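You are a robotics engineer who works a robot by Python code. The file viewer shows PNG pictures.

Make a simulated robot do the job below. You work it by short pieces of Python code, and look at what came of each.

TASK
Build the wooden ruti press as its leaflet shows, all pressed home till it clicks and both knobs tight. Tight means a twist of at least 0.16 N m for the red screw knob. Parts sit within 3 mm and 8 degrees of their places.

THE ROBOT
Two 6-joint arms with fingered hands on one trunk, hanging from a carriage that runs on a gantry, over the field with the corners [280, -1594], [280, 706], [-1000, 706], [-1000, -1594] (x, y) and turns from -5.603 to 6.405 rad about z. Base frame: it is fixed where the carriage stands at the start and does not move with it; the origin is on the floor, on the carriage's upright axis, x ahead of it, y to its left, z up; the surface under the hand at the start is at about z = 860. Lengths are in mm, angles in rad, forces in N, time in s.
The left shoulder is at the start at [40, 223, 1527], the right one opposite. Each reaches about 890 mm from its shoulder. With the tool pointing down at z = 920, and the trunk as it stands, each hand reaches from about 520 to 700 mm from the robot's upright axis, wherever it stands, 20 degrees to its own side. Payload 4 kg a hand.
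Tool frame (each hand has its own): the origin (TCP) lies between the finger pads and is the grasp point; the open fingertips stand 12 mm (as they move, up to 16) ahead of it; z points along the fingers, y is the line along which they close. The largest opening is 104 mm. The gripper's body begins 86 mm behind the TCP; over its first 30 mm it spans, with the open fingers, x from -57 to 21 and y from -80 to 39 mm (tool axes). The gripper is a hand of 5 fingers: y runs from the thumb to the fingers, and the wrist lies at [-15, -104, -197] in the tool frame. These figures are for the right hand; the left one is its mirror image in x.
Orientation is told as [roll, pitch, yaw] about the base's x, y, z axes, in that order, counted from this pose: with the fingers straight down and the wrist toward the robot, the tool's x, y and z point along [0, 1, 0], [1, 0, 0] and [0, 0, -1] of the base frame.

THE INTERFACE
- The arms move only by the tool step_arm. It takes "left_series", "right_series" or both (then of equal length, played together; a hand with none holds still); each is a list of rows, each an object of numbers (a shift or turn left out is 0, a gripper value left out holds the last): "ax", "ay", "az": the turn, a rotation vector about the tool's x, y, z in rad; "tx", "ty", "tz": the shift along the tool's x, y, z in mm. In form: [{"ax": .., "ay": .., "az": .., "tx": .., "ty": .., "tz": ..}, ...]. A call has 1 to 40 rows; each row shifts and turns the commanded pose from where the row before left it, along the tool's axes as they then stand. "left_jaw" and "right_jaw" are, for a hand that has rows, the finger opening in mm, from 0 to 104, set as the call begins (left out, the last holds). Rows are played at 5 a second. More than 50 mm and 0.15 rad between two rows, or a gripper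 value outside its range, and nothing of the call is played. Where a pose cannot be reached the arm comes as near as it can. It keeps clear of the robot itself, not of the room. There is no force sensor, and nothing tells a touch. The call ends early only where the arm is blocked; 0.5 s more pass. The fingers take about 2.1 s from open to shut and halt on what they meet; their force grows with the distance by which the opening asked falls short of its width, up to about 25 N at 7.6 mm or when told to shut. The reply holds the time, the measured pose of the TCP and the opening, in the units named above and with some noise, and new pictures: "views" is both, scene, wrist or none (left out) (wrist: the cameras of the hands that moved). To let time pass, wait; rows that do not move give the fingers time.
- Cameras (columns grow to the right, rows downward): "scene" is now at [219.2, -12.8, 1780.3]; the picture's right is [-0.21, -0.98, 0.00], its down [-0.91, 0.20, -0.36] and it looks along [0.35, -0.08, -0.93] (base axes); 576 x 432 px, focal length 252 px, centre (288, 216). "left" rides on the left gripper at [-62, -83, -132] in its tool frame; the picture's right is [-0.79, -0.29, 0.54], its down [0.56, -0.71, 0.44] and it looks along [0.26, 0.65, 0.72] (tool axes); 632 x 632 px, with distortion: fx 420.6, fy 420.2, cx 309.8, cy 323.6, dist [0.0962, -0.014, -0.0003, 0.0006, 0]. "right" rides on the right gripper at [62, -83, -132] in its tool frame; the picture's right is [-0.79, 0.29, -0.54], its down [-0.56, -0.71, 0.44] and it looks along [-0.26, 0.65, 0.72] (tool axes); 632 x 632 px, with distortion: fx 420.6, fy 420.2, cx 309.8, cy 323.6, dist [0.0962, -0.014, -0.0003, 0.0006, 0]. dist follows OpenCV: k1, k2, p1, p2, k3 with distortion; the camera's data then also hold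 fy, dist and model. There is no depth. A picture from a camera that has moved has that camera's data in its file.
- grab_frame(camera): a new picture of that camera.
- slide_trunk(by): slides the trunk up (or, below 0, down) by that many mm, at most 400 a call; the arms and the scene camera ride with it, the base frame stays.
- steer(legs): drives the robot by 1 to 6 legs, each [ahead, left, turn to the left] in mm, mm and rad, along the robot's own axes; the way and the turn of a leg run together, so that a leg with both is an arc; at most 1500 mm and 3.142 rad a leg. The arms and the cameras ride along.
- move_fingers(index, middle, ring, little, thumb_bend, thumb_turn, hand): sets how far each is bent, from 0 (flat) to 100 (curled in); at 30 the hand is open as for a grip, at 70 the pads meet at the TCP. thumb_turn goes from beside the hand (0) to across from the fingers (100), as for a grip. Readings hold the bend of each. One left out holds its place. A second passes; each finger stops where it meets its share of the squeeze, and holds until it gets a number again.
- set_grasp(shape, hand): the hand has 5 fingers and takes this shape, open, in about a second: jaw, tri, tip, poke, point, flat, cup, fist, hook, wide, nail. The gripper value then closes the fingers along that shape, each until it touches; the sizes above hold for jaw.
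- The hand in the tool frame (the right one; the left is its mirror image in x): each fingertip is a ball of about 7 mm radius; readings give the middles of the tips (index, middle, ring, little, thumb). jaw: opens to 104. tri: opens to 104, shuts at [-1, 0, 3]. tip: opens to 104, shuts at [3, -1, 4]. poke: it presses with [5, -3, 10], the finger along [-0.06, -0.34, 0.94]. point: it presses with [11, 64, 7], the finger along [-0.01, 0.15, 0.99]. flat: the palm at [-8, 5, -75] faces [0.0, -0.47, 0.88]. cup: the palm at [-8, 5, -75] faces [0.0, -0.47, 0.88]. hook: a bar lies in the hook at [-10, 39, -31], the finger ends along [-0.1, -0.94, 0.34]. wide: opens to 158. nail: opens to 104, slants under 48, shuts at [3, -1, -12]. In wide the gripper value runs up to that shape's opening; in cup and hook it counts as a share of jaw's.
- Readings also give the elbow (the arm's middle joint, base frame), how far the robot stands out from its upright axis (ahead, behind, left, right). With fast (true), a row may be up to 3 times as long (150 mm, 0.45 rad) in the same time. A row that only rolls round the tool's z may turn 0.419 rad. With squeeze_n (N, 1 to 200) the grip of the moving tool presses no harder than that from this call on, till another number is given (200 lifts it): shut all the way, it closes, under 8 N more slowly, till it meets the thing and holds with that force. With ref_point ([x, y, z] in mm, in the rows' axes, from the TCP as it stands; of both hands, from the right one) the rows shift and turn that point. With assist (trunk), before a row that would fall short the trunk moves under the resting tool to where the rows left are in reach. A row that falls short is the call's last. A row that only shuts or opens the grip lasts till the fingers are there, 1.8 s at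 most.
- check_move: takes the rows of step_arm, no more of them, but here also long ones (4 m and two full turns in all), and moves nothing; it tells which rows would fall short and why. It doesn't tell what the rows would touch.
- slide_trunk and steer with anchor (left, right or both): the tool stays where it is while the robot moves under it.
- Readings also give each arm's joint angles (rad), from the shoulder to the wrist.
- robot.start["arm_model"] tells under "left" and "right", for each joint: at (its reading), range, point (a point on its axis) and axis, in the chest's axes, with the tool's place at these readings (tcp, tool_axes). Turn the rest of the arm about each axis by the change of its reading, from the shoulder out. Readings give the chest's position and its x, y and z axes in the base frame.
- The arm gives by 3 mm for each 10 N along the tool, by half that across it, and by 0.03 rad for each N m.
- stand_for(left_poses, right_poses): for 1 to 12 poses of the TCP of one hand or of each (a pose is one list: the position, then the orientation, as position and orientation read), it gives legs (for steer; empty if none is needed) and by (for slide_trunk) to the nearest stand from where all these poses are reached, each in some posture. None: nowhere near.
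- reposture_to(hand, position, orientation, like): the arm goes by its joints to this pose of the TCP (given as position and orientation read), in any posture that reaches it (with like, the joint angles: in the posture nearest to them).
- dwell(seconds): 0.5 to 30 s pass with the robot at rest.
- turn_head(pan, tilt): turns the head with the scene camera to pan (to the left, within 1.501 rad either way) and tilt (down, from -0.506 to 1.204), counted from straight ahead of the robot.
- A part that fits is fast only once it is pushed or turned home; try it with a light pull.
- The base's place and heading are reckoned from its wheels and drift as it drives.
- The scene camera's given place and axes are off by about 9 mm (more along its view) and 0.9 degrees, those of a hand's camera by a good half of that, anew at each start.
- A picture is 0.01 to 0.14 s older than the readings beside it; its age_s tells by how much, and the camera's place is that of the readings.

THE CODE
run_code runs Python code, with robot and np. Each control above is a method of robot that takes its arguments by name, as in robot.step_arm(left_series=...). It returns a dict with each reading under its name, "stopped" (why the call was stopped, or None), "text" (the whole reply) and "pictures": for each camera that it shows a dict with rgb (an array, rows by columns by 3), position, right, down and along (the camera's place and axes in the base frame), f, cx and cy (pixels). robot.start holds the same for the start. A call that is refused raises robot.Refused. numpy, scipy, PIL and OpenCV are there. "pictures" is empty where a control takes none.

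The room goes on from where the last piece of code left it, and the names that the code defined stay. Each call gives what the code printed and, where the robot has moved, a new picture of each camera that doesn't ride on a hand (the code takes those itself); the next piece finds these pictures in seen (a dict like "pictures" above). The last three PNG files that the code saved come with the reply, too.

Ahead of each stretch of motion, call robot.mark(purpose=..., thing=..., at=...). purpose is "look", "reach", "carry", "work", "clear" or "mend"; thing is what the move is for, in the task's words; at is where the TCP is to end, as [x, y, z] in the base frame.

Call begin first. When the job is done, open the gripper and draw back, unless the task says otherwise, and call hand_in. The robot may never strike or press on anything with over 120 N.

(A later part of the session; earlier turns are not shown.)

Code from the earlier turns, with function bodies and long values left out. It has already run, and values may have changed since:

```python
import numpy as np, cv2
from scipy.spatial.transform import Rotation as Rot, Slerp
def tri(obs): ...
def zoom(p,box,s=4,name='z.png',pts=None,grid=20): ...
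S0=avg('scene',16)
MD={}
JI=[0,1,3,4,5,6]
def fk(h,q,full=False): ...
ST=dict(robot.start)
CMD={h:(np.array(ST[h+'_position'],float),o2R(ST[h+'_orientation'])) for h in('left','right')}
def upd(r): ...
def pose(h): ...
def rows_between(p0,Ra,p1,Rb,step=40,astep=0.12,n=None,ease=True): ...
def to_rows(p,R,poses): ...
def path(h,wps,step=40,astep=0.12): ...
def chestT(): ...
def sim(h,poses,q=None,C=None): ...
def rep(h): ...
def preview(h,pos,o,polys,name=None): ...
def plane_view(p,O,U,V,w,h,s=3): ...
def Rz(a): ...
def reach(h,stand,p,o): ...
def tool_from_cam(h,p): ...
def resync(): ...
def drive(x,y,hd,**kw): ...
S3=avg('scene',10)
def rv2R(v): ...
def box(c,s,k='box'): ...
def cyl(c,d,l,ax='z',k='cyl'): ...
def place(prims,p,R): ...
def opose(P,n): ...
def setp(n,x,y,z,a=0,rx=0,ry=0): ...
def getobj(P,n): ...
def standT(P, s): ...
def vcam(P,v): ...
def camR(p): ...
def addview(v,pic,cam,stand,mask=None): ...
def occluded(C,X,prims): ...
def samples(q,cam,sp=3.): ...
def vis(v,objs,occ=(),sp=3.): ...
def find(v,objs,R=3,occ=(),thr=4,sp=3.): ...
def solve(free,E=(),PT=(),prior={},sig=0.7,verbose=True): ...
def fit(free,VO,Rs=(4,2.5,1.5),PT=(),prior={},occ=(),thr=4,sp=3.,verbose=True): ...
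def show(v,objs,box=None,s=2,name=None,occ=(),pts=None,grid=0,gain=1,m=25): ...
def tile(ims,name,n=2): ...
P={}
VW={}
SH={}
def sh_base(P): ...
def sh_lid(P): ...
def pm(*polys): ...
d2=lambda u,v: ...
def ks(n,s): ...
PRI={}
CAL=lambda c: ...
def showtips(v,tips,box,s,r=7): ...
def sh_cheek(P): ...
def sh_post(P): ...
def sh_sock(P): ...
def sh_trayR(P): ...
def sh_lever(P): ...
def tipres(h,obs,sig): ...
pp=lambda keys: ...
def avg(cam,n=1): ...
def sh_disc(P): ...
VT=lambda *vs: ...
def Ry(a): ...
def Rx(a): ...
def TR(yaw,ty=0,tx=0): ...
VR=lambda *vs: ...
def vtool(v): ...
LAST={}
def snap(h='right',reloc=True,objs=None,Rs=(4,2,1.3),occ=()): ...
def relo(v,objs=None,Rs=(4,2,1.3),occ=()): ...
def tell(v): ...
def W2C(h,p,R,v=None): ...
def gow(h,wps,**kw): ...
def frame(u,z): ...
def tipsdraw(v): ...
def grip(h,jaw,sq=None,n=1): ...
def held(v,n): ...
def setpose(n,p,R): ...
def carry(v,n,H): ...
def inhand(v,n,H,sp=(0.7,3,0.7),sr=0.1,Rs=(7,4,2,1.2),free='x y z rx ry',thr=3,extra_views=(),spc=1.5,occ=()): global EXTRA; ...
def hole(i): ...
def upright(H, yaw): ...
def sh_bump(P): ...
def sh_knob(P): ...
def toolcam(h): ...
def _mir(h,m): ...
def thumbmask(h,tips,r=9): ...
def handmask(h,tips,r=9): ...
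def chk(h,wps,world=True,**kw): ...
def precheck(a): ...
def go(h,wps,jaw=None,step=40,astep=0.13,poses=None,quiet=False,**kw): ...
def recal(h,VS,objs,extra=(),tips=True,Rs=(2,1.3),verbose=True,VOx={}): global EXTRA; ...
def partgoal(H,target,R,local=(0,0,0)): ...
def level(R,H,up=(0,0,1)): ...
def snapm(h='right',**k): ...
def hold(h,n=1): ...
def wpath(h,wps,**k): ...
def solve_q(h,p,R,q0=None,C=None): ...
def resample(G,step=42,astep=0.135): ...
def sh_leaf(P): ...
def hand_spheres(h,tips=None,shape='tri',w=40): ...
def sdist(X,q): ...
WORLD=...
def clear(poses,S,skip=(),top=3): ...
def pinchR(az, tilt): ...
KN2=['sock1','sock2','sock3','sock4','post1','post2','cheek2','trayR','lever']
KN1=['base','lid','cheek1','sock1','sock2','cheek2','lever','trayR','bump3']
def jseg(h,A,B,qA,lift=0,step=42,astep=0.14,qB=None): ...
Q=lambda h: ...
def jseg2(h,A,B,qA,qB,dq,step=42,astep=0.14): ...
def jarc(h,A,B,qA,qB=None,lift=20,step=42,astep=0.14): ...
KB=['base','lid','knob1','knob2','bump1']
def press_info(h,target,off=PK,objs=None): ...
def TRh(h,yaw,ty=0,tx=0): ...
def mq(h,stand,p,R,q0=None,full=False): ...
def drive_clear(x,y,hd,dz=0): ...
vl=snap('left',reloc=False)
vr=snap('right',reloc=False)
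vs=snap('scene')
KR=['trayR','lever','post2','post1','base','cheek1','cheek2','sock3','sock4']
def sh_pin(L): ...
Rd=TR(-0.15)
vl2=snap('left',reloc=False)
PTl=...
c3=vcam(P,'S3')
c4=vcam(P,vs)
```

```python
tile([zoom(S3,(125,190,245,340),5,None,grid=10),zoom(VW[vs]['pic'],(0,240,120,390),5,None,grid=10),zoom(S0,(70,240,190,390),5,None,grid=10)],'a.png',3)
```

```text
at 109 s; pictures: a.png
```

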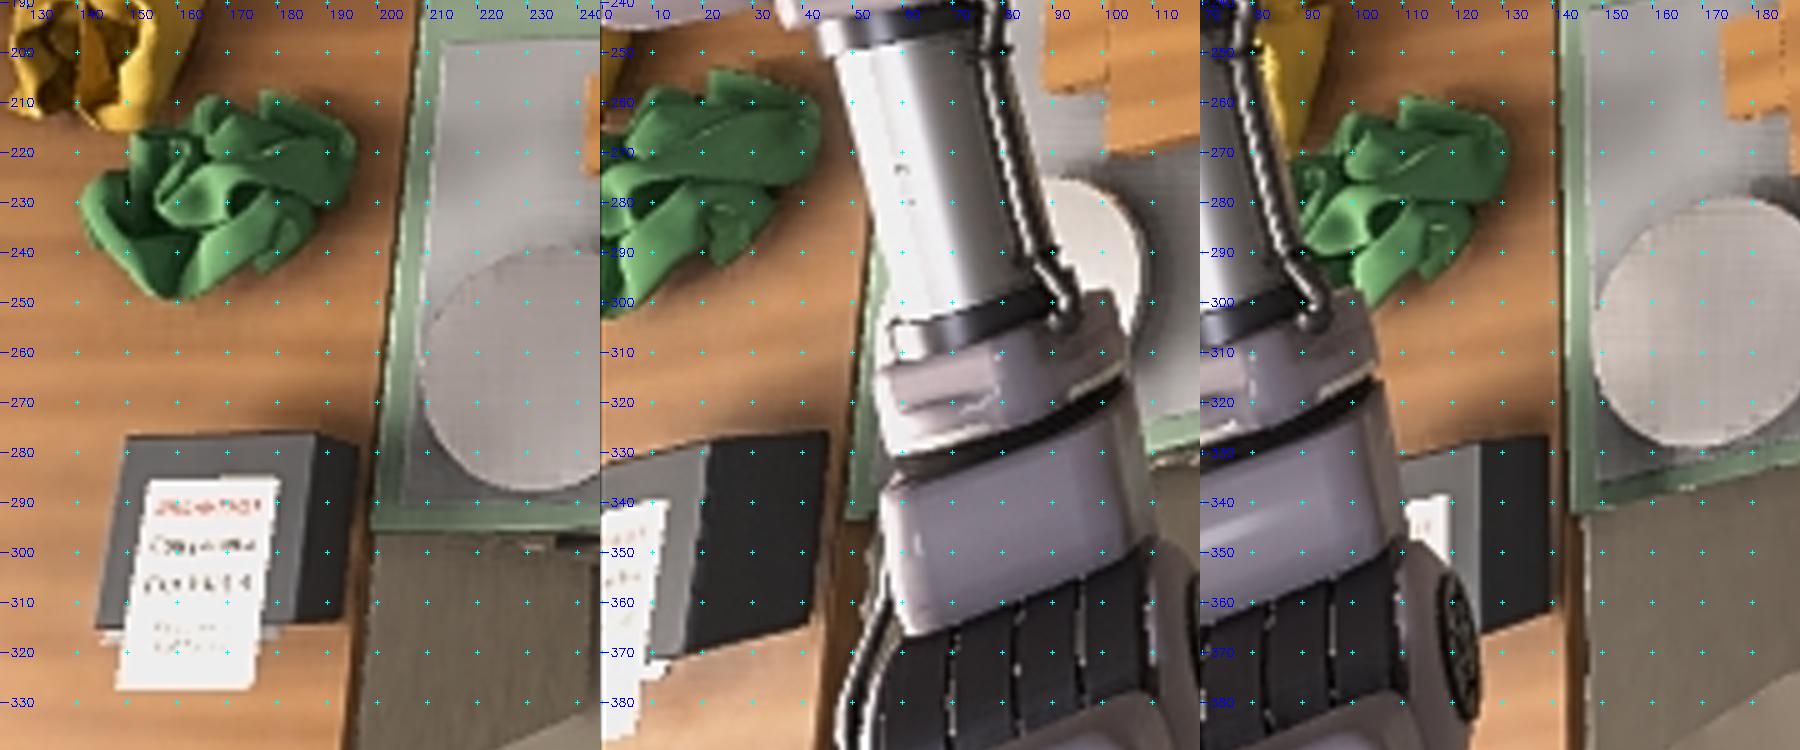

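```python
c0=vcam(P,'S0')
for nm,a,b in(('printer top far-right',(187.5,276),(22,327)),('top near-right',(183.5,314.5),(17,369.5)),('bottom far-right',(196,278.5),(45.5,326)),('cloth right',(196,222),(43.5,265)),('cloth',(177,208),(22.5,253.5)),('cloth near',(177,244),(24.5,292.5))):
    print(nm,tri([(c3,a),(c4,b)]))
SH['env']=lambda P:[box((500,-30,840),(530,1020,40)),box((790,0,1100),(60,2000,800)),box((417,-353,864),(330,330,8)),box((417,285,864),(330,330,8))]+[cyl((282.5,y,875),16,15) for y in(-221,-271,-321,-371)]+[box((297,-465,878),(28,46,20)),box((350,-340,880),(26,250,26)),
   box((228,545,905),(125,125,100)),box((470,575,885),(170,170,60)),box((675,-36,883),(175,422,5)),box((400,900,840),(720,850,40))]
def tipsfor(w,h):
    y=w/2+7.5; T=np.array([(5.8+0.085*y,y-1,4.5),(-10,-4,-47),(-25,-7,-55),(-42,-10,-61),(0,-y-0.5,2.7)]); return T*([1,1,1] if h=='right' else [-1,1,1])
def side_pose(h,mid,inward,lean,tips):
    # index and thumb tips level, their line square to 'inward', hand leaning outward; mid = midpoint between the tips
    inward=np.array(inward,float); sg=1 if h=='right' else -1
    u=np.cross(inward,[0,0,1])*sg; R=frame(u,inward*np.sin(lean)+np.array([0,0,-1.])*np.cos(lean))@frame(tips[0]-tips[4],[0,0,1]).T
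    return np.array(mid)-R@(tips[0]+tips[4])/2,R
w=56
for xr in(470,520,570):
  for lean in(0.3,0.45):
    out=[]
    for h,sg in(('right',1),('left',-1)):
        T=tipsfor(w,h); p,R=side_pose(h,(341,364.7-sg*80,885),(0,sg,0),lean,T)
        out.append((mq(h,(341-xr,364.7,0,1457),p,R,full=True),clear((p,R),hand_spheres(h,T),['disc'],2)))
    print(xr,lean,out)
```

```text
printer top far-right (array([296.46180131, 491.11346122, 932.30621276]), [array([ 0. , -0.3]), array([-0. ,  0.3])])
top near-right (array([188.09230824, 489.62008784, 932.46714899]), [array([ 0.1, -0.4]), array([-0.1,  0.5])])
bottom far-right (array([296.48553274, 491.02981009, 858.50154903]), [array([-0. ,  0.1]), array([ 0. , -0.2])])
cloth right (array([491.72158822, 508.0090932 , 869.32967532]), [array([ 0. , -0.1]), array([0. , 0.1])])
cloth (array([548.55249216, 583.39257787, 867.6446281 ]), [array([ 0. , -0.3]), array([0.1, 0.3])])
cloth near (array([416.65799138, 570.48438057, 856.50904267]), [array([ 0. , -0.1]), array([0. , 0.1])])
470 0.3 [([-0.05, -0.37, 0.0, 1.55, -0.16, -0.83, 0.15], [(9.0, 'env3', 14, 0), (27.6, 'lid', 0, 0)]), ([-0.05, -0.37, 0.0, 1.55, -0.16, -0.83, 0.15], [(2.0, 'env10', 4, 0), (130.7, 'lid', 0, 0)])]
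470 0.45 [([-0.05, -0.3, 0.0, 1.57, 0.07, -0.86, 0.14], [(9.0, 'env3', 14, 0), (27.4, 'lid', 0, 0)]), ([-0.05, -0.3, 0.0, 1.57, 0.07, -0.86, 0.14], [(-9.9, 'env10', 4, 0), (132.7, 'lid', 10, 0)])]
520 0.3 [([0.1, -0.33, 0.0, 1.38, -0.16, -0.82, 0.22], [(9.0, 'env3', 14, 0), (27.6, 'lid', 0, 0)]), ([0.1, -0.33, 0.0, 1.38, -0.16, -0.82, 0.22], [(2.0, 'env10', 4, 0), (130.7, 'lid', 0, 0)])]
520 0.45 [([0.1, -0.26, 0.0, 1.41, 0.08, -0.83, 0.18], [(9.0, 'env3', 14, 0), (27.4, 'lid', 0, 0)]), ([0.1, -0.26, 0.0, 1.41, 0.08, -0.84, 0.18], [(-9.9, 'env10', 4, 0), (132.7, 'lid', 10, 0)])]
570 0.3 [([0.26, -0.29, 0.0, 1.18, -0.15, -0.77, 0.28], [(9.0, 'env3', 14, 0), (27.6, 'lid', 0, 0)]), ([0.26, -0.29, 0.0, 1.18, -0.15, -0.77, 0.28], [(2.0, 'env10', 4, 0), (130.7, 'lid', 0, 0)])]
570 0.45 [([0.26, -0.23, 0.0, 1.21, 0.1, -0.78, 0.22], [(9.0, 'env3', 14, 0), (27.4, 'lid', 0, 0)]), ([0.26, -0.23, 0.0, 1.21, 0.1, -0.78, 0.22], [(-9.9, 'env10', 4, 0), (132.7, 'lid', 10, 0)])]
at 109 s; pictures: none, as the robot has not moved
```

```python
_env=SH['env']
def env2(P,f=_env):
    o=f(P); o[10]=box((242,545,896),(110,110,74)); o[11]=box((480,590,885),(160,175,55)); return o
SH['env']=env2
for hd in(0,-0.15,-0.3):
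  for lean in(0.35,0.45):
    out=[]
    for h,sg in(('right',1),('left',-1)):
        T=tipsfor(w,h); inw=Rz(hd)@np.array([0,sg,0.]); c=np.array([341,364.7,885])
        ps=[side_pose(h,c-inw*d+[0,0,dz],inw,lean,T) for d,dz in((79,0),(90,0),(90,30))]
        out.append(clear(ps,hand_spheres(h,T),['disc','env0'],3)[:2])
        # without the tray
        X=np.vstack([p+hand_spheres(h,T)[:,:3]@R.T for p,R in ps]); r=np.tile(hand_spheres(h,T)[:,3],3)
        if h=='left': out.append([round((sdist(X,getobj(P,'env')[j])-r).min(),1) for j in(10,11)])
    print(hd,lean,out)
for h,sg in(('right',1),('left',-1)):
    T=tipsfor(w,h); print(clear([side_pose(h,np.array([420.2,-33.7-sg*d,898]),(0,sg,0),0.45,T) for d in(79,90)],hand_spheres(h,T),['disc']))
```

```text
0 0.35 [[(9.0, 'env3', 14, 0), (27.5, 'lid', 0, 1)], [(6.3, 'env10', 4, 1), (130.7, 'lid', 0, 0)], [np.float64(6.3), np.float64(24.0)]]
0 0.45 [[(9.0, 'env3', 14, 0), (24.9, 'knob2', 13, 1)], [(0.4, 'env10', 4, 1), (132.0, 'lid', 10, 0)], [np.float64(0.4), np.float64(22.1)]]
-0.15 0.35 [[(9.0, 'env3', 14, 0), (19.3, 'knob2', 3, 1)], [(4.0, 'env11', 2, 1), (117.2, 'lid', 0, 0)], [np.float64(6.5), np.float64(4.0)]]
-0.15 0.45 [[(9.0, 'env3', 14, 0), (14.5, 'knob2', 3, 1)], [(3.3, 'env11', 2, 1), (118.5, 'lid', 0, 0)], [np.float64(3.5), np.float64(3.3)]]
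-0.3 0.35 [[(9.0, 'env3', 14, 0), (11.6, 'knob2', 3, 1)], [(-6.0, 'env11', 3, 1), (103.3, 'lid', 0, 0)], [np.float64(19.2), np.float64(-6.0)]]
-0.3 0.45 [[(4.1, 'knob2', 3, 1), (9.0, 'env3', 14, 0)], [(-12.6, 'env11', 3, 1), (104.4, 'lid', 0, 0)], [np.float64(18.4), np.float64(-12.6)]]
[(2.7, 'base', 14, 0), (18.0, 'bump3', 14, 0), (18.9, 'bump4', 10, 0)]
[(2.7, 'base', 14, 0), (9.6, 'lid', 3, 1), (17.7, 'bump1', 14, 0)]
at 109 s; pictures: none, as the robot has not moved
```

```python
def env3(P,f=env2):
    o=f(P); o[11]=cyl((490,602,885),195,55); return o
SH['env']=env3
w=50; HD=-0.22; LEAN={'right':0.42,'left':0.36}; SG={'right':1,'left':-1}
for h in SG:
    T=tipsfor(w,h); inw=Rz(HD)@np.array([0,SG[h],0.]); c=np.array([341,364.7,885])
    ps=[side_pose(h,c-inw*d+[0,0,dz],inw,LEAN[h],T) for d,dz in((79,0),(88,0),(88,30))]; print(h,clear(ps,hand_spheres(h,T),['disc'],3))
def both(ps,jaw={},**kw):
    n=max(len(p) for p in ps.values())
    a={}
    for h in ps:
        ps[h]=list(ps[h])+[ps[h][-1]]*(n-len(ps[h])); a[h+'_series']=to_rows(*CMD[h],ps[h])
    precheck(a)
    for h in jaw: a[h+'_jaw']=jaw[h]
    r=upd(robot.step_arm(**a,**kw)); globals()['LR']=r
    for h in ps:
        CMD[h]=ps[h][-1]; p,R=pose(h)
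        if r['stopped'] or np.linalg.norm(p-CMD[h][0])>16: print('STOPPED/SHORT',r['stopped'],r['text'][-500:]); CMD[h]=pose(h)
        rep(h)
    return r
x0,y0,h0=ST['robot x, y, heading']; PS={}
for h in SG:
    T=tipsfor(w,h); inw=Rz(h0)@np.array([0,SG[h],0.]); c=np.array([x0,y0,0])+Rz(h0)@np.array([570,0,990.])
    B=side_pose(h,c-inw*95,inw,LEAN[h],T); qB=solve_q(h,*B,np.array([0.3,-0.2,0,1.4,0,-0.9,0.2])); print(h,qB.round(2),Q(h))
    PS[h],_=jarc(h,CMD[h],B,Q(h),qB,lift=45,step=45); print(len(PS[h]),clear(PS[h],hand_spheres(h,T)),sim(h,PS[h]))
```

```text
right [(9.0, 'env3', 14, 0), (12.3, 'knob2', 3, 1), (49.8, 'lid', 0, 0)]
left [(9.0, 'env3', 14, 0), (112.6, 'lid', 0, 0), (244.9, 'knob2', 14, 0)]
right [ 0.24 -0.27  0.    1.56  0.01 -1.12  0.26] [-0.339  0.995  0.     1.435 -1.391  0.981  1.669]
20 [(51.0, 'post2', 3, 18), (84.6, 'cheek2', 10, 19), (85.3, 'block', 14, 8)] {'margin': np.float64(0.02), 'err': np.float64(0.0), 'jump': np.float64(0.17), 'q': array([ 0.24, -0.27,  0.  ,  1.56,  0.01, -1.12,  0.26])}
left [ 0.25 -0.31  0.    1.54 -0.09 -1.12  0.24] [-0.264  1.038  0.     1.466  1.307 -0.634 -0.389]
13 [(68.2, 'cheek1', 10, 12), (69.5, 'lid', 10, 0), (72.5, 'disc', 10, 0)] {'margin': np.float64(0.09), 'err': np.float64(0.1), 'jump': np.float64(0.16), 'q': array([ 0.25, -0.31,  0.  ,  1.54, -0.09, -1.12,  0.24])}
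at 109 s; pictures: none, as the robot has not moved
```

```python
def samelen(PS):
    n=max(len(p) for p in PS.values()); out={}
    for h,ps in PS.items():
        G=[CMD[h]]+list(ps); o=[]
        for t in np.arange(1,n+1)*(len(G)-1)/n:
            i=min(int(t),len(G)-2); s=t-i; o.append((G[i][0]+(G[i+1][0]-G[i][0])*s,G[i][1]@rv2R(Rot.from_matrix(G[i][1].T@G[i+1][1]).as_rotvec()*s)))
        out[h]=o
    return out
PS2=samelen(PS)
print(robot.check_move(**{h+'_series':to_rows(*CMD[h],PS2[h]) for h in PS2})['text'][:700])
```

```text
left hand would fall short: row 18, 19, 20 (row 18: the arm would meet the robot's body; short by 3.0 mm and 0.0 rad; no clear posture reaches the last pose from here; it does with the tool turned by [-0.262, -0.035, 0.0] rad about the base axes; with assist the robot looks for a place from which the rows are in reach)
right hand would fall short: row 14, 15, 16, 17, 18, 19, 20 (row 14: the arm would meet the robot's body; short by 18.0 mm and 0.105 rad; the last pose is in reach with the trunk moved by 150.0 mm; with assist the robot looks for a place from which the rows are in reach)
left fingertips at the last pose, as now bent (base frame): [[597.0, -147.0, 1011.0], [595.0, -124.0, 1002.
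at 109 s; pictures: scene
```

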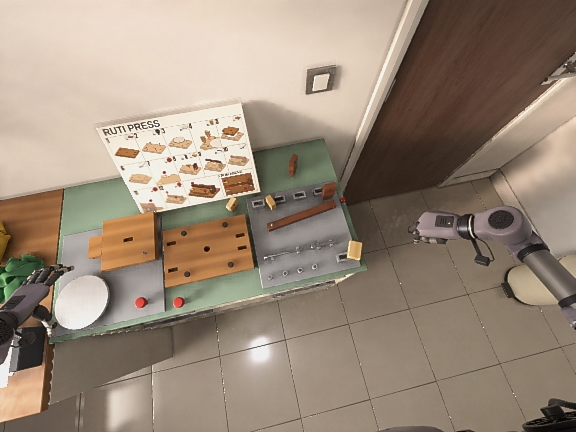

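```python
import re
def firstbad(h,poses):
    t=robot.check_move(**{h+'_series':to_rows(*CMD[h],poses)})['text']
    m=re.search(r'fall short: row (\d+)',t); return (int(m.group(1)),t[t.index('(row'):][:70]) if m else (None,'')
c,Rc=chestT(); qc=Q('left')
def qpose(h,q): p,R=fk(h,q); return c+Rc@p,Rc@R
for q0 in(-0.2,0.1,0.25,0.4,0.55,0.7):
  for q3 in(1.0,1.5):
    qs=np.array([q0,0.1,0,q3,0.1,-0.9,0.2]); ps=[qpose('left',qc+(qs-qc)*s) for s in np.linspace(0,1,9)[1:]]
    q1s=np.arange(0.075,-0.4,-0.025); ps+=[qpose('left',np.r_[q0,a,qs[2:]]) for a in q1s]
    b,why=firstbad('left',ps); print(q0,q3,None if b is None else (round(q1s[b-9],3) if b>8 else b),why)
```

```text
-0.2 1.0 -0.225 (row 21: the arm would meet the robot's body; short by 20.0 mm and 0.0
-0.2 1.5 -0.225 (row 21: the arm would meet the robot's body; short by 15.0 mm and 0.0
0.1 1.0 -0.225 (row 21: the arm would meet the robot's body; short by 20.0 mm and 0.0
0.1 1.5 -0.225 (row 21: the arm would meet the robot's body; short by 17.0 mm and 0.0
0.25 1.0 -0.2 (row 20: the arm would meet the robot's body; short by 5.0 mm and 0.0 
0.25 1.5 -0.2 (row 20: the arm would meet the robot's body; short by 6.0 mm and 0.01
0.4 1.0 -0.25 (row 22: the arm would meet the robot's body; short by 19.0 mm and 0.0
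0.4 1.5 -0.25 (row 22: the arm would meet the robot's body; short by 16.0 mm and 0.0
0.55 1.0 -0.3 (row 24: the arm would meet the robot's body; short by 14.0 mm and 0.0
0.55 1.5 -0.3 (row 24: the arm would meet the robot's body; short by 12.0 mm and 0.0
0.7 1.0 -0.35 (row 26: the arm would meet the robot's body; short by 13.0 mm and 0.0
0.7 1.5 -0.35 (row 26: the arm would meet the robot's body; short by 12.0 mm and 0.0
at 109 s; pictures: scene
```

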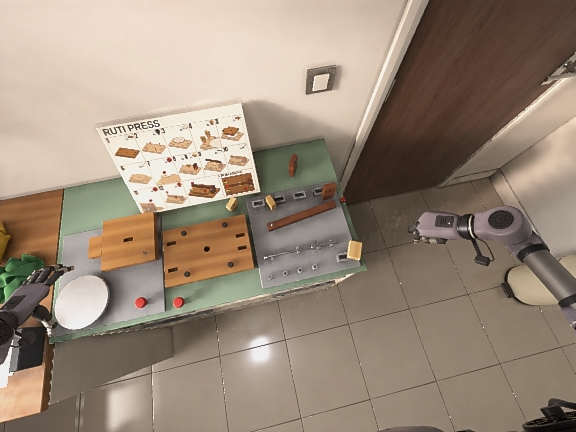

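```python
def q1min(q0): return np.interp(q0,[0.3,0.4,0.55,0.7,0.9],[-0.18,-0.22,-0.27,-0.32,-0.38])
def margin(h,q):
    r=MD[h]['rng']; return min(np.minimum(q-r[:,0],r[:,1]-q)[JI].min(),q[1]-q1min(q[0]))
for cz in(1457,1400,1340):
  for xr in(620,660,700,740):
    o=[]
    for lean in(0.36,0.45):
        T=tipsfor(w,'left')
        for z in(885,950):
            B=side_pose('left',np.array([xr,79,z]),(0,-1,0),lean,T); q=solve_q('left',*B,np.array([0.3,-0.2,0,1.4,0,-0.9,0.2]),(np.array([0,0,cz]),np.eye(3)))
            o.append(None if q is None else (round(margin('left',q),2),round(q[0],2),round(q[3],2)))
    print(cz,xr,[None if a is None else tuple(map(float,a)) for a in o])
```

```text
1457 620 [(-0.01, 0.44, 0.93), (-0.06, 0.39, 1.2), (0.03, 0.44, 0.94), (-0.02, 0.39, 1.21)]
1457 660 [(0.08, 0.63, 0.6), (0.02, 0.54, 0.97), (0.11, 0.64, 0.61), (0.05, 0.54, 0.99)]
1457 700 [None, (0.11, 0.73, 0.65), None, (0.14, 0.73, 0.66)]
1457 740 [None, None, None, None]
1400 620 [(-0.05, 0.4, 1.17), (-0.08, 0.4, 1.37), (-0.02, 0.39, 1.19), (-0.05, 0.39, 1.39)]
1400 660 [(0.03, 0.54, 0.94), (-0.01, 0.53, 1.17), (0.06, 0.54, 0.95), (0.03, 0.52, 1.19)]
1400 700 [(0.12, 0.75, 0.59), (0.08, 0.68, 0.92), (0.15, 0.75, 0.6), (0.1, 0.67, 0.94)]
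1400 740 [None, (0.17, 0.91, 0.51), None, (0.2, 0.9, 0.52)]
1340 620 [(-0.08, 0.4, 1.36), (-0.1, 0.44, 1.5), (-0.05, 0.39, 1.37), (-0.06, 0.43, 1.52)]
1340 660 [(-0.0, 0.53, 1.16), (-0.02, 0.56, 1.32), (0.03, 0.52, 1.17), (0.01, 0.55, 1.34)]
1340 700 [(0.08, 0.68, 0.9), (0.06, 0.69, 1.09), (0.11, 0.68, 0.92), (0.09, 0.68, 1.11)]
1340 740 [(0.17, 0.92, 0.47), (0.14, 0.85, 0.8), (0.2, 0.92, 0.48), (0.17, 0.85, 0.82)]
at 109 s; pictures: none, as the robot has not moved
```

```python
DC=np.array([P['disc.x'],P['disc.y'],P['disc.z']]); XR=700
sx,sy=DC[0]-XR*np.cos(HD),DC[1]-XR*np.sin(HD); dc=drive_clear(sx,sy,HD); print(sx,sy,dc); assert min(dc[h][0][0][0] for h in dc)>22
robot.mark(purpose='reach',thing='metal disc, with both hands',at=DC.round().tolist())
drive(sx,sy,HD); CUR='st3'
vs=snap('scene')
tile([show(vs,['base','lid','disc'],s=2)],'a.png')
PS={}
for h in SG:
    T=tipsfor(w,h); inw=Rz(HD)@np.array([0,SG[h],0.])
    B=side_pose(h,np.array([DC[0],DC[1],1020])-inw*100,inw,LEAN[h],T); qB=solve_q(h,*B,np.array([0.6,-0.2,0,1.0,0,-0.9,0.2])); print(h,qB.round(2),Q(h))
    PS[h],_=jarc(h,CMD[h],B,Q(h),qB,lift=25,step=47); print(len(PS[h]),clear(PS[h],hand_spheres(h,T)),sim(h,PS[h]))
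PS2=samelen(PS)
print(robot.check_move(**{h+'_series':to_rows(*CMD[h],PS2[h]) for h in PS2})['text'][:500])
```

```text
-342.15477357572246 517.4274685119323 {'left': ([(34.2, 'env10', 14, 5), (75.2, 'lid', 10, 0)], array([ 176., 1024.,  960.])), 'right': ([(88.4, 'block', 10, 5), (107.0, 'env0', 10, 4)], array([-100.,   23.,  974.]))}
None [-346.2, 516.2, -0.22] [-345.0, 514.7, 1457.8]
right [ 0.67 -0.18  0.    0.98  0.08 -0.97  0.33] [-0.339  0.997  0.     1.435 -1.391  0.981  1.669]
19 [(125.8, 'disc', 14, 18), (127.4, 'knob2', 10, 15), (129.3, 'lid', 10, 18)] {'margin': np.float64(-0.08), 'err': np.float64(0.7), 'jump': np.float64(0.17), 'q': array([ 0.67, -0.18,  0.  ,  0.98,  0.08, -0.97,  0.33])}
left [ 0.68 -0.2   0.    0.97  0.01 -0.97  0.33] [-0.264  1.04   0.     1.47   1.304 -0.635 -0.382]
13 [(73.0, 'env10', 14, 9), (125.8, 'disc', 14, 12), (173.1, 'lid', 10, 12)] {'margin': np.float64(0.11), 'err': np.float64(0.0), 'jump': np.float64(0.26), 'q': array([ 0.68, -0.2 ,  0.  ,  0.97,  0.01, -0.97,  0.33])}
right hand would fall short: row 14, 15, 16, 17, 18, 19 (row 14: the arm would meet the robot's body; short by 16.0 mm and 0.052 rad; another posture of the arm reaches the last pose; with assist the robot looks for a place from which the rows are in reach)
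left fingertips at the last pose, as now bent (base frame): [[450.0, 452.0, 1041.0], [453.0, 474.0, 1032.0], [454.0, 498.0, 1026.0], [450.0, 530.0, 1036.0], [282.0, 479.0, 1037.0]]
right fingertips at the last pose, as now bent (base frame):
at 114 s; pictures: scene, a.png
```

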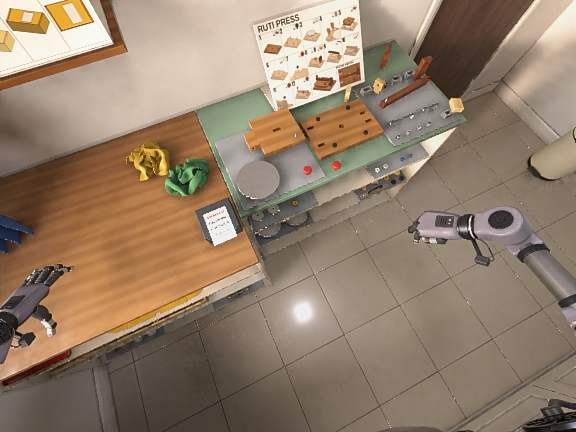

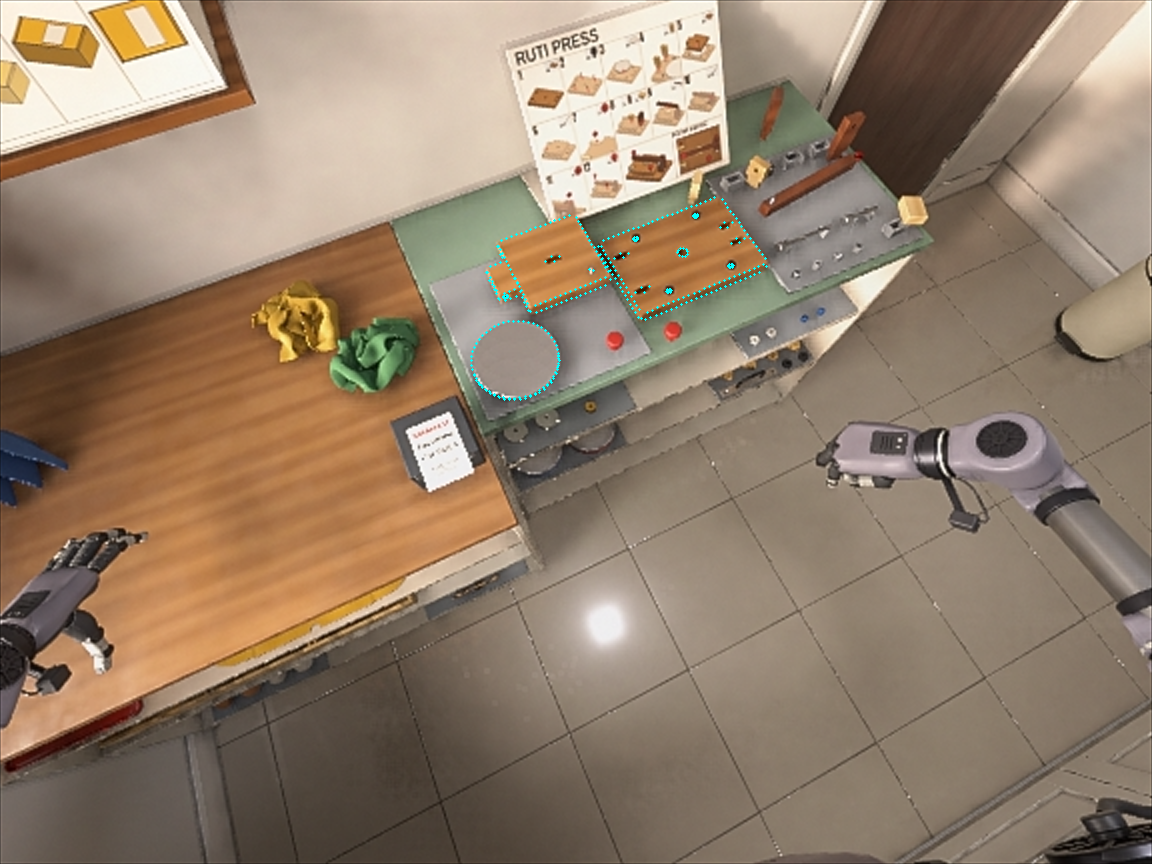

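```python
import inspect, time
for k,v in ST.items(): print(k,v if len(str(v))<300 else '...')
print(DC,LEAN,HD,XR,SG)
for h in PS: print(h,len(PS[h]),PS[h][-1][0].round(1),PS[h][-1][1].round(2))
print(MD['right']['rng'])
print(WORLD,KB,KN1,KN2,KR)
for k in SH: print(k, SH[k] if len(str(SH[k]))<200 else type(SH[k]))
from PIL import Image
r=robot.grab_frame(camera='scene'); Image.fromarray(r['pictures']['scene']['rgb']).resize((1152,864),Image.LANCZOS).save('sc.png')
```

```text
stopped None
text ...
clock 113.9
left_position [175.4, 1019.3, 960.4]
left_orientation [0.003, -0.002, -0.362]
left_gripper_width 156.6
left_shape wide
left_bend [12.0, 14.0, 11.0, 0.0, 0.0, 96.0]
left_fingertips [[-13.7, 85.4, -17.8], [10.3, 86.4, -16.5], [33.9, 85.4, -19.3], [59.5, 78.0, -40.2], [0.4, -84.9, -15.2]]
left_joint angles [-0.264, 1.04, 0.0, 1.47, 1.304, -0.635, -0.382]
left_elbow [-210.0, 1017.2, 1278.5]
right_position [-101.5, 18.1, 972.2]
right_orientation [0.002, 0.001, 0.778]
right_gripper_width 0.0
right_shape poke
right_bend [71.0, 93.0, 95.0, 96.0, 100.0, 100.0]
right_fingertips [[5.4, -0.1, 3.2], [-10.1, -3.8, -47.1], [-26.3, -7.5, -55.1], [-41.6, -10.2, -62.8], [5.7, -3.5, -40.7]]
right_joint angles [-0.339, 0.997, 0.0, 1.435, -1.391, 0.981, 1.669]
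right_elbow [-447.2, 11.5, 1270.8]
trunk travel left (down, up) [-630.0, 170.0]
robot x, y, heading [-346.2, 516.2, -0.22]
stands out [502.0, 94.0, 678.0, 626.0]
chest position [-345.0, 514.7, 1457.8]
chest axes [[0.9766, -0.2151, 0.0], [0.2151, 0.9766, 0.0001], [0.0, -0.0001, 1.0]]
head pan, tilt [-0.213, 1.201]
pictures ...
arm_model ...
right joints allow a turn about the tool's z of [0.524, -1.222]
right hand out of reach, approached as far as the arm can row 6 (row 6: the arm would meet the robot's body; short by 6.0 mm and 0.105 rad)
left joints allow a turn about the tool's z of [1.047, -3.142]
[340.97344096 364.66673236 888.53813533] {'right': 0.42, 'left': 0.36} -0.22 700 {'right': 1, 'left': -1}
right 19 [ 318.   261.8 1021.5] [[ 0.33  0.94  0.12]
 [ 0.85 -0.34  0.39]
 [ 0.41 -0.03 -0.91]]
left 13 [ 364.   467.4 1021.8] [[ 0.07  1.   -0.05]
 [ 0.93 -0.09 -0.35]
 [-0.35 -0.02 -0.94]]
[[-1.15192  2.96706]
 [-0.40143  2.56563]
 [ 0.       0.     ]
 [ 0.03491  2.51327]
 [-2.86234  2.86234]
 [-2.00713  2.00713]
 [-3.00197  3.00197]]
['env', 'leaf', 'base', 'lid', 'disc', 'knob1', 'knob2', 'block', 'bump1', 'bump2', 'bump3', 'bump4', 'cheek1', 'cheek2', 'post1', 'post2', 'sock1', 'sock2', 'sock3', 'sock4', 'lever'] ['base', 'lid', 'knob1', 'knob2', 'bump1'] ['base', 'lid', 'cheek1', 'sock1', 'sock2', 'cheek2', 'lever', 'trayR', 'bump3'] ['sock1', 'sock2', 'sock3', 'sock4', 'post1', 'post2', 'cheek2', 'trayR', 'lever'] ['trayR', 'lever', 'post2', 'post1', 'base', 'cheek1', 'cheek2', 'sock3', 'sock4']
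base <function sh_base at 0x7f38cca998a0>
lid <function sh_lid at 0x7f38cb63a020>
cheek <function sh_cheek at 0x7f38cb63ade0>
post <function sh_post at 0x7f38cb63a3e0>
sock <function sh_sock at 0x7f38cb63aca0>
trayR <function sh_trayR at 0x7f38cb63a340>
lever <function sh_lever at 0x7f38cb63ab60>
bump <function sh_bump at 0x7f38cca99940>
knob <function sh_knob at 0x7f38cb63b240>
disc <function sh_disc at 0x7f38cb6ef7e0>
leaf <function sh_leaf at 0x7f38cb6ccd60>
env <function env3 at 0x7f38cb4bd080>
block <function <lambda> at 0x7f38cb6cc900>
pmub <function <lambda> at 0x7f38cb6ed760>
pinL <function sh_pin.<locals>.<lambda> at 0x7f38cb4bd9e0>
pinS <function sh_pin.<locals>.<lambda> at 0x7f38cb4be7a0>
at 114 s; pictures: sc.png
```

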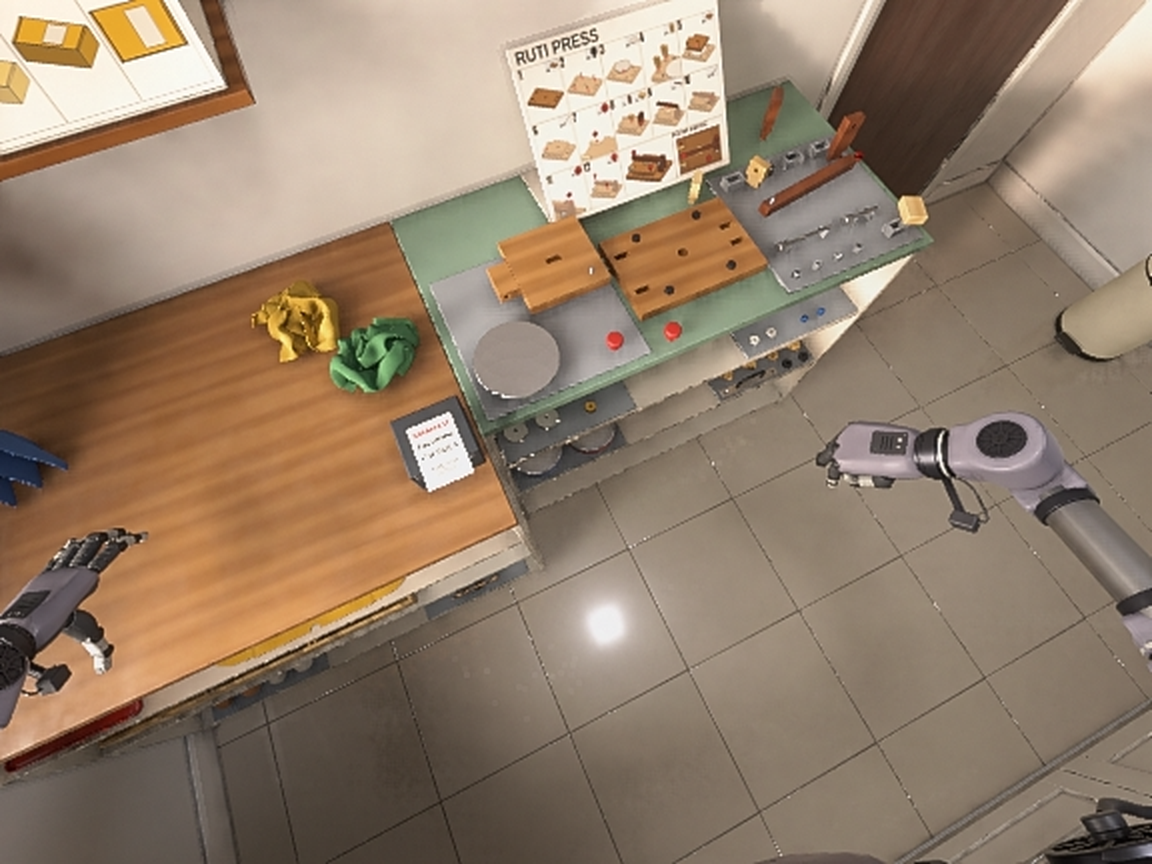

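```python
v=snap('scene'); print(v,CUR,[k for k in P if k.startswith('st3')],[P[k] for k in P if k.startswith('st3')])
for k in ks('st3','x y a'): P.setdefault(k,0.)
fit(ks('st3','x y a'),{v:['base','lid','disc','knob1','knob2','lever','trayR']},Rs=(4,2.5,1.5),prior={'st3.x':(0,8),'st3.y':(0,8),'st3.a':(0,0.02)})
show(v,['base','lid','disc','knob1','knob2','lever','trayR'],box=(200,60,480,230),s=4,name='a.png')
h='right'; A=CMD[h]; qA=Q(h); B=PS['right'][-1]
qB=solve_q(h,B[0],B[1],np.array([.67,-.18,0,.98,.08,-.97,.33])); print(qB.round(2))
c,Rc=chestT()
for name,fn in [('jseg',lambda:jseg(h,A,B,qA,lift=None,qB=qB)),('jseg30',lambda:jseg(h,A,B,qA,lift=30,qB=qB))]:
    ps,_=fn(); print(name,len(ps),firstbad(h,ps),sim(h,ps),[p.round() for p,_ in ps[::4]])
```

```text
S52 st3 [] []
edges {'S52': (490, 0.23)} pts 
st3.x=0.91(0.27)  st3.y=0.26(0.32)  st3.a=0.0002(0.0010)
[ 0.67 -0.18  0.    0.98  0.08 -0.97  0.33]
jseg 21 (12, "(row 12: the arm can't take that pose from this posture; short by 8.0 ") {'margin': np.float64(0.13), 'err': np.float64(0.4), 'jump': np.float64(0.18), 'q': array([ 0.67, -0.18,  0.  ,  0.98,  0.08, -0.97,  0.33])} [array([-67.,  17., 980.]), array([  57.,  -11., 1027.]), array([ 147.,  -63., 1061.]), array([ 225.,  -36., 1021.]), array([288., 107., 996.]), array([ 318.,  262., 1022.])]
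jseg30 20 (11, "(row 11: the arm can't take that pose from this posture; short by 19.0") {'margin': np.float64(0.13), 'err': np.float64(27.8), 'jump': np.float64(0.44), 'q': array([ 0.67, -0.18,  0.  ,  0.98,  0.08, -0.97,  0.33])} [array([-66.,  17., 978.]), array([  63.,  -13., 1001.]), array([ 154.,  -67., 1023.]), array([ 237.,  -17., 1031.]), array([ 297.,  138., 1026.])]
at 114 s; pictures: scene, a.png
```

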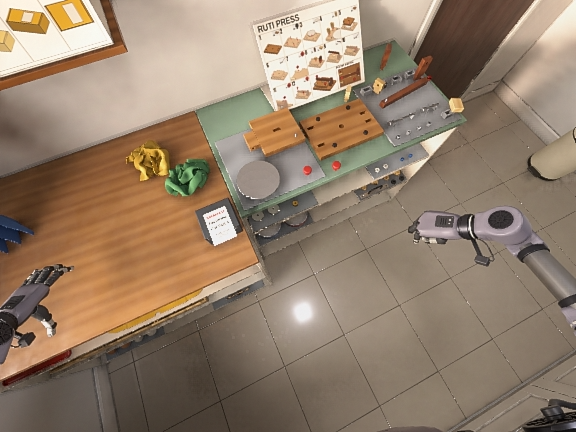

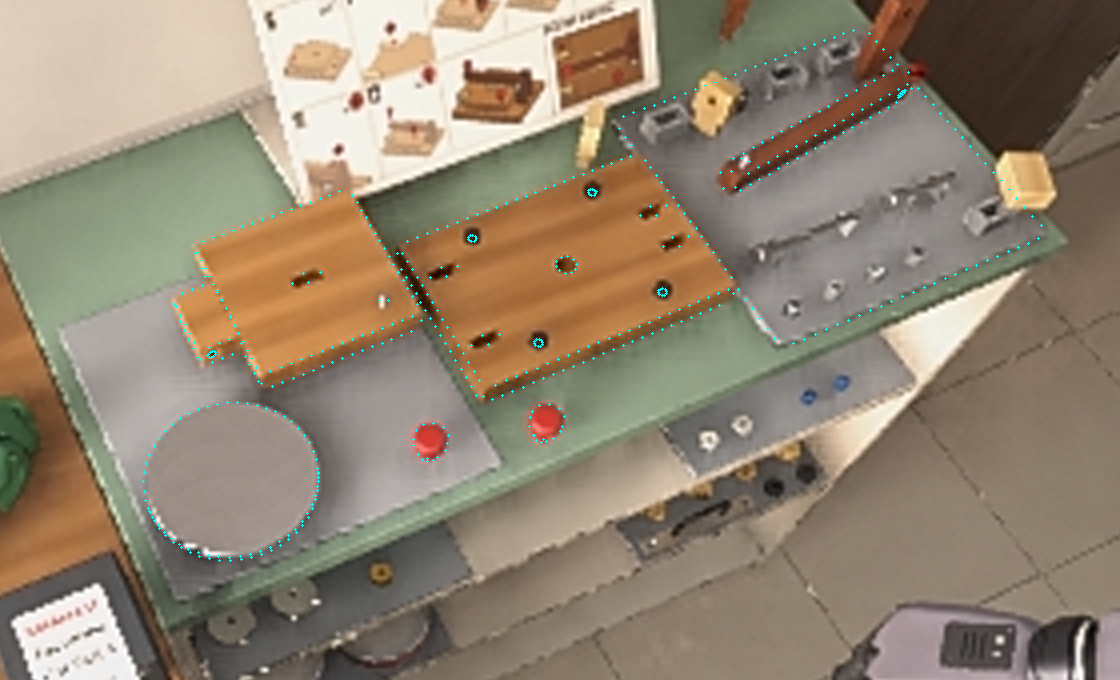

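```python
res=[]
def plen(ps,A): 
    G=[A]+ps; return sum(np.linalg.norm(b[0]-a[0]) for a,b in zip(G,G[1:]))
for f in (0.45,0.6,0.75):
  for fwd in (0,40,80):
    for lift in (0,20):
        pm=A[0]+(B[0]-A[0])*f+np.array([fwd*0.5,-fwd*0.85,lift]); pm[2]=max(pm[2],1020+lift)
        for qm456 in ([-0.5,-0.55,0.9],[-0.3,-0.75,0.7],[0.0,-0.8,0.4]):
            q=qA+(qB-qA)*f; q[4:]=qm456
            for k in range(12):
                p,R,Pj,Aj=fk(h,q,True); J=np.cross(Aj[:3],p-Pj[:3]).T; q[[0,1,3]]+=J.T@np.linalg.solve(J@J.T+50*np.eye(3),Rc.T@(pm-c)-p)
            p,R=fk(h,q); M=(c+Rc@p,Rc@R)
            try:
                p1,_=jarc(h,A,M,qA,q,lift=0); p2,_=jarc(h,M,B,q,qB,lift=0)
            except Exception as e: continue
            ps=resample([A]+p1+p2,42,0.14); s=sim(h,ps)
            res.append((len(ps),round(plen(ps,A)),f,fwd,lift,qm456,s['margin'],s['err'],s['jump'],ps))
good=[r for r in res if r[7]<2 and r[6]>0.03]
good.sort(key=lambda r:(r[0],r[1]))
for r in good[:12]: print(r[:9],firstbad(h,r[9]))
```

```text
(19, 496, 0.75, 40, 0, [0.0, -0.8, 0.4], np.float64(0.08), np.float64(0.1), np.float64(0.23)) (None, '')
(19, 500, 0.75, 40, 20, [0.0, -0.8, 0.4], np.float64(0.08), np.float64(0.1), np.float64(0.23)) (12, "(row 12: the arm can't take that pose from this posture; short by 16.0")
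(19, 513, 0.6, 80, 0, [-0.5, -0.55, 0.9], np.float64(0.05), np.float64(0.1), np.float64(0.18)) (None, '')
(19, 517, 0.6, 80, 20, [-0.5, -0.55, 0.9], np.float64(0.04), np.float64(0.1), np.float64(0.19)) (None, '')
(19, 517, 0.75, 80, 0, [-0.5, -0.55, 0.9], np.float64(0.06), np.float64(0.1), np.float64(0.16)) (None, '')
(19, 518, 0.75, 80, 0, [0.0, -0.8, 0.4], np.float64(0.12), np.float64(0.1), np.float64(0.19)) (None, '')
(19, 519, 0.75, 80, 0, [-0.3, -0.75, 0.7], np.float64(0.1), np.float64(0.3), np.float64(0.18)) (None, '')
(19, 522, 0.75, 80, 20, [-0.5, -0.55, 0.9], np.float64(0.05), np.float64(0.1), np.float64(0.16)) (12, "(row 12: the arm can't take that pose from this posture; short by 17.0")
(19, 522, 0.75, 80, 20, [0.0, -0.8, 0.4], np.float64(0.12), np.float64(0.1), np.float64(0.2)) (None, '')
(19, 523, 0.75, 80, 20, [-0.3, -0.75, 0.7], np.float64(0.09), np.float64(0.4), np.float64(0.19)) (None, '')
(20, 489, 0.6, 0, 0, [0.0, -0.8, 0.4], np.float64(0.04), np.float64(0.1), np.float64(0.28)) (None, '')
(20, 494, 0.6, 0, 20, [0.0, -0.8, 0.4], np.float64(0.04), np.float64(0.1), np.float64(0.28)) (None, '')
at 114 s; pictures: scene
```

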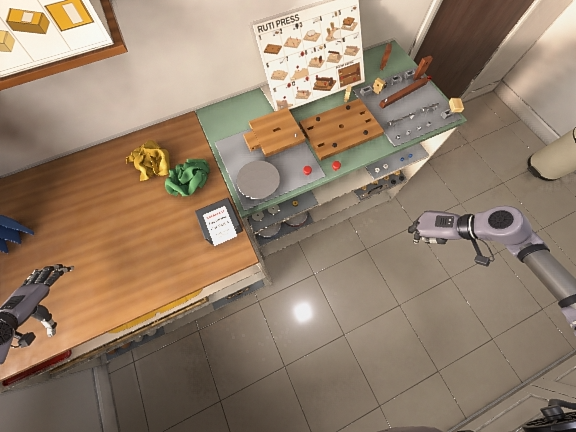

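```python
r=[r for r in good if r[2:5]==(0.75,80,0) and r[5]==[0.0,-0.8,0.4]][0]
PS['right']=r[9]
for h in PS: print(h,clear(PS[h],hand_spheres(h,tipsfor(50,h))),[p.round().tolist() for p,_ in PS[h][::3]])
print(clear(PS['left'][:3],hand_spheres('left',ST['left_fingertips'])))
PS2=samelen(PS)
a={h+'_series':to_rows(*CMD[h],PS2[h]) for h in PS2}; print(robot.check_move(**a)['text'][:300])
```

```text
right [(110.8, 'knob2', 14, 16), (125.8, 'disc', 14, 18), (129.3, 'lid', 10, 18)] [[-86.0, 23.0, 974.0], [-40.0, 38.0, 981.0], [15.0, 56.0, 988.0], [88.0, 79.0, 998.0], [180.0, 109.0, 1010.0], [263.0, 152.0, 1020.0], [318.0, 262.0, 1022.0]]
left [(73.0, 'env10', 14, 9), (125.8, 'disc', 14, 12), (173.1, 'lid', 10, 12)] [[190.0, 977.0, 971.0], [233.0, 851.0, 1000.0], [277.0, 723.0, 1018.0], [321.0, 594.0, 1024.0], [364.0, 467.0, 1022.0]]
[(114.8, 'env13', 14, 0), (417.9, 'disc', 10, 2), (542.7, 'lid', 10, 2)]
every row is in reach
left fingertips at the last pose, as now bent (base frame): [[450.0, 452.0, 1041.0], [453.0, 474.0, 1032.0], [454.0, 498.0, 1026.0], [450.0, 530.0, 1036.0], [282.0, 479.0, 1037.0]]
right fingertips at the last pose, as now bent (base frame): [[319.0, 270.0, 1022.0], [305.0, 239
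at 114 s; pictures: scene
```

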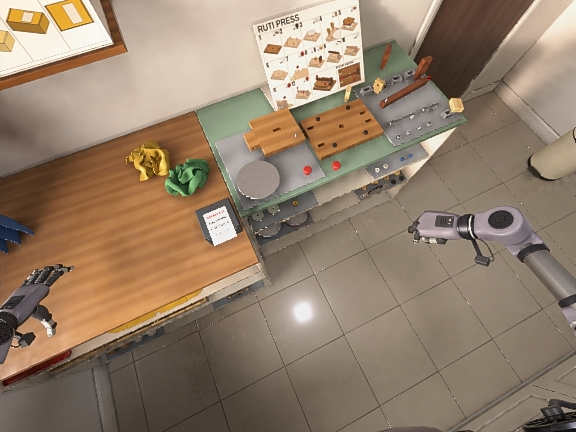

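```python
robot.mark(purpose='reach',thing='metal disc',at=[322,279,884])
upd(robot.set_grasp(shape='tip',hand='left')); upd(robot.set_grasp(shape='tip',hand='right'))
both(PS2,jaw={'left':50,'right':50})
print(Q('left'),Q('right'),ST['left_fingertips'],ST['right_fingertips'])
```

```text
right pos [ 318.3  264.6 1023.1] ori [ 0.418  0.029 -0.353] d [0.3 2.8 1.6] da [-0.002  0.001 -0.001] w 49.3 t 120.9 chest [-344.8, 515.0, 1458.2]
left pos [ 366.2  466.5 1022.4] ori [-0.357  0.022 -0.09 ] d [ 2.2 -0.9  0.6] da [ 0.004  0.001 -0.003] w 49.1 t 120.9 chest [-344.8, 515.0, 1458.2]
[ 0.693 -0.201  0.     0.951  0.005 -0.965  0.325] [ 0.668 -0.192  0.     0.995  0.065 -0.976  0.33 ] [[-7.8, 31.0, 4.5], [10.8, -4.4, -47.3], [25.9, -6.8, -55.6], [42.2, -9.7, -61.4], [-0.2, -33.3, 3.0]] [[7.6, 31.2, 4.0], [-10.1, -3.8, -47.1], [-26.3, -7.5, -55.1], [-42.5, -8.6, -62.0], [0.5, -33.6, 2.3]]
at 121 s; pictures: scene
```

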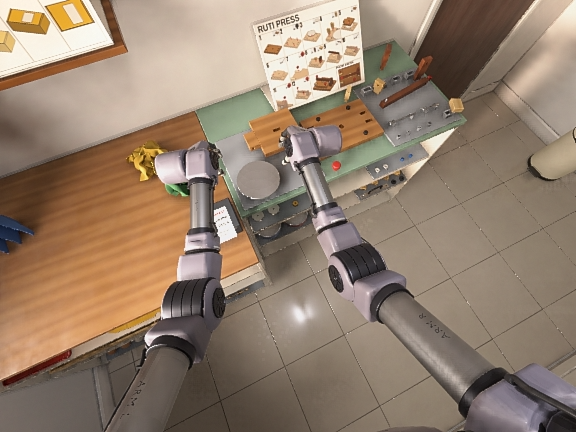

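```python
for h in('left','right'):
    p,R=CMD[h]; print(h,clear([(p-[0,0,d],R) for d in (0,40,77)],hand_spheres(h,ST[h+'_fingertips'])))
C0={h:CMD[h] for h in CMD}; cz0=ST['chest position'][2]
r=upd(robot.slide_trunk(by=-77)); print(r['stopped'],ST['chest position'])
resync()
for h in CMD: rep(h); print(C0[h][0]-[0,0,77])
KD=['lid','disc','knob2','base','knob1']
vr=snap('right',objs=KD); vl=snap('left',objs=KD)
show(vr,KD,s=1.5,name='a.png'); show(vl,KD,s=1.5,name='b.png')
```

```text
left [(30.4, 'env10', 14, 2), (51.5, 'disc', 14, 2), (136.4, 'lid', 10, 2)]
right [(52.3, 'disc', 14, 2), (60.0, 'knob2', 3, 2), (67.6, 'env3', 14, 2)]
None [-344.0, 514.7, 1380.1]
left pos [365.8 466.2 946.1] ori [-0.357  0.022 -0.09 ] d [0. 0. 0.] da [0. 0. 0.] w 49.1 t 122.4 chest [-344.0, 514.7, 1380.1]
[364.03890882 467.44415168 944.84277397]
right pos [317.5 264.4 944.4] ori [ 0.418  0.027 -0.355] d [0. 0. 0.] da [0. 0. 0.] w 49.3 t 122.4 chest [-344.0, 514.7, 1380.1]
[318.04298252 261.75572807 944.51962257]
 reloc n=467 med=0.20 [-0.89  1.32  1.26] [ 0.0017  0.0016 -0.001 ]
R53 tool [317.84 264.99 946.78] true-cmd [0.34 0.59 2.38] [0.0013 0.0034 0.0015] tips [[7.6, 31.2, 4.0], [-10.1, -3.8, -47.1], [0.5, -33.6, 2.3]]
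 reloc n=456 med=0.20 [0.51 1.45 1.76] [-0.0005  0.0005 -0.0029]
L54 tool [367.88 468.16 947.05] true-cmd [2.08 1.96 0.95] [-0.0031  0.0007 -0.0016] tips [[-7.8, 31.0, 4.5], [10.8, -4.4, -47.3], [-0.2, -33.3, 3.0]]
at 122 s; pictures: scene, a.png, b.png
```

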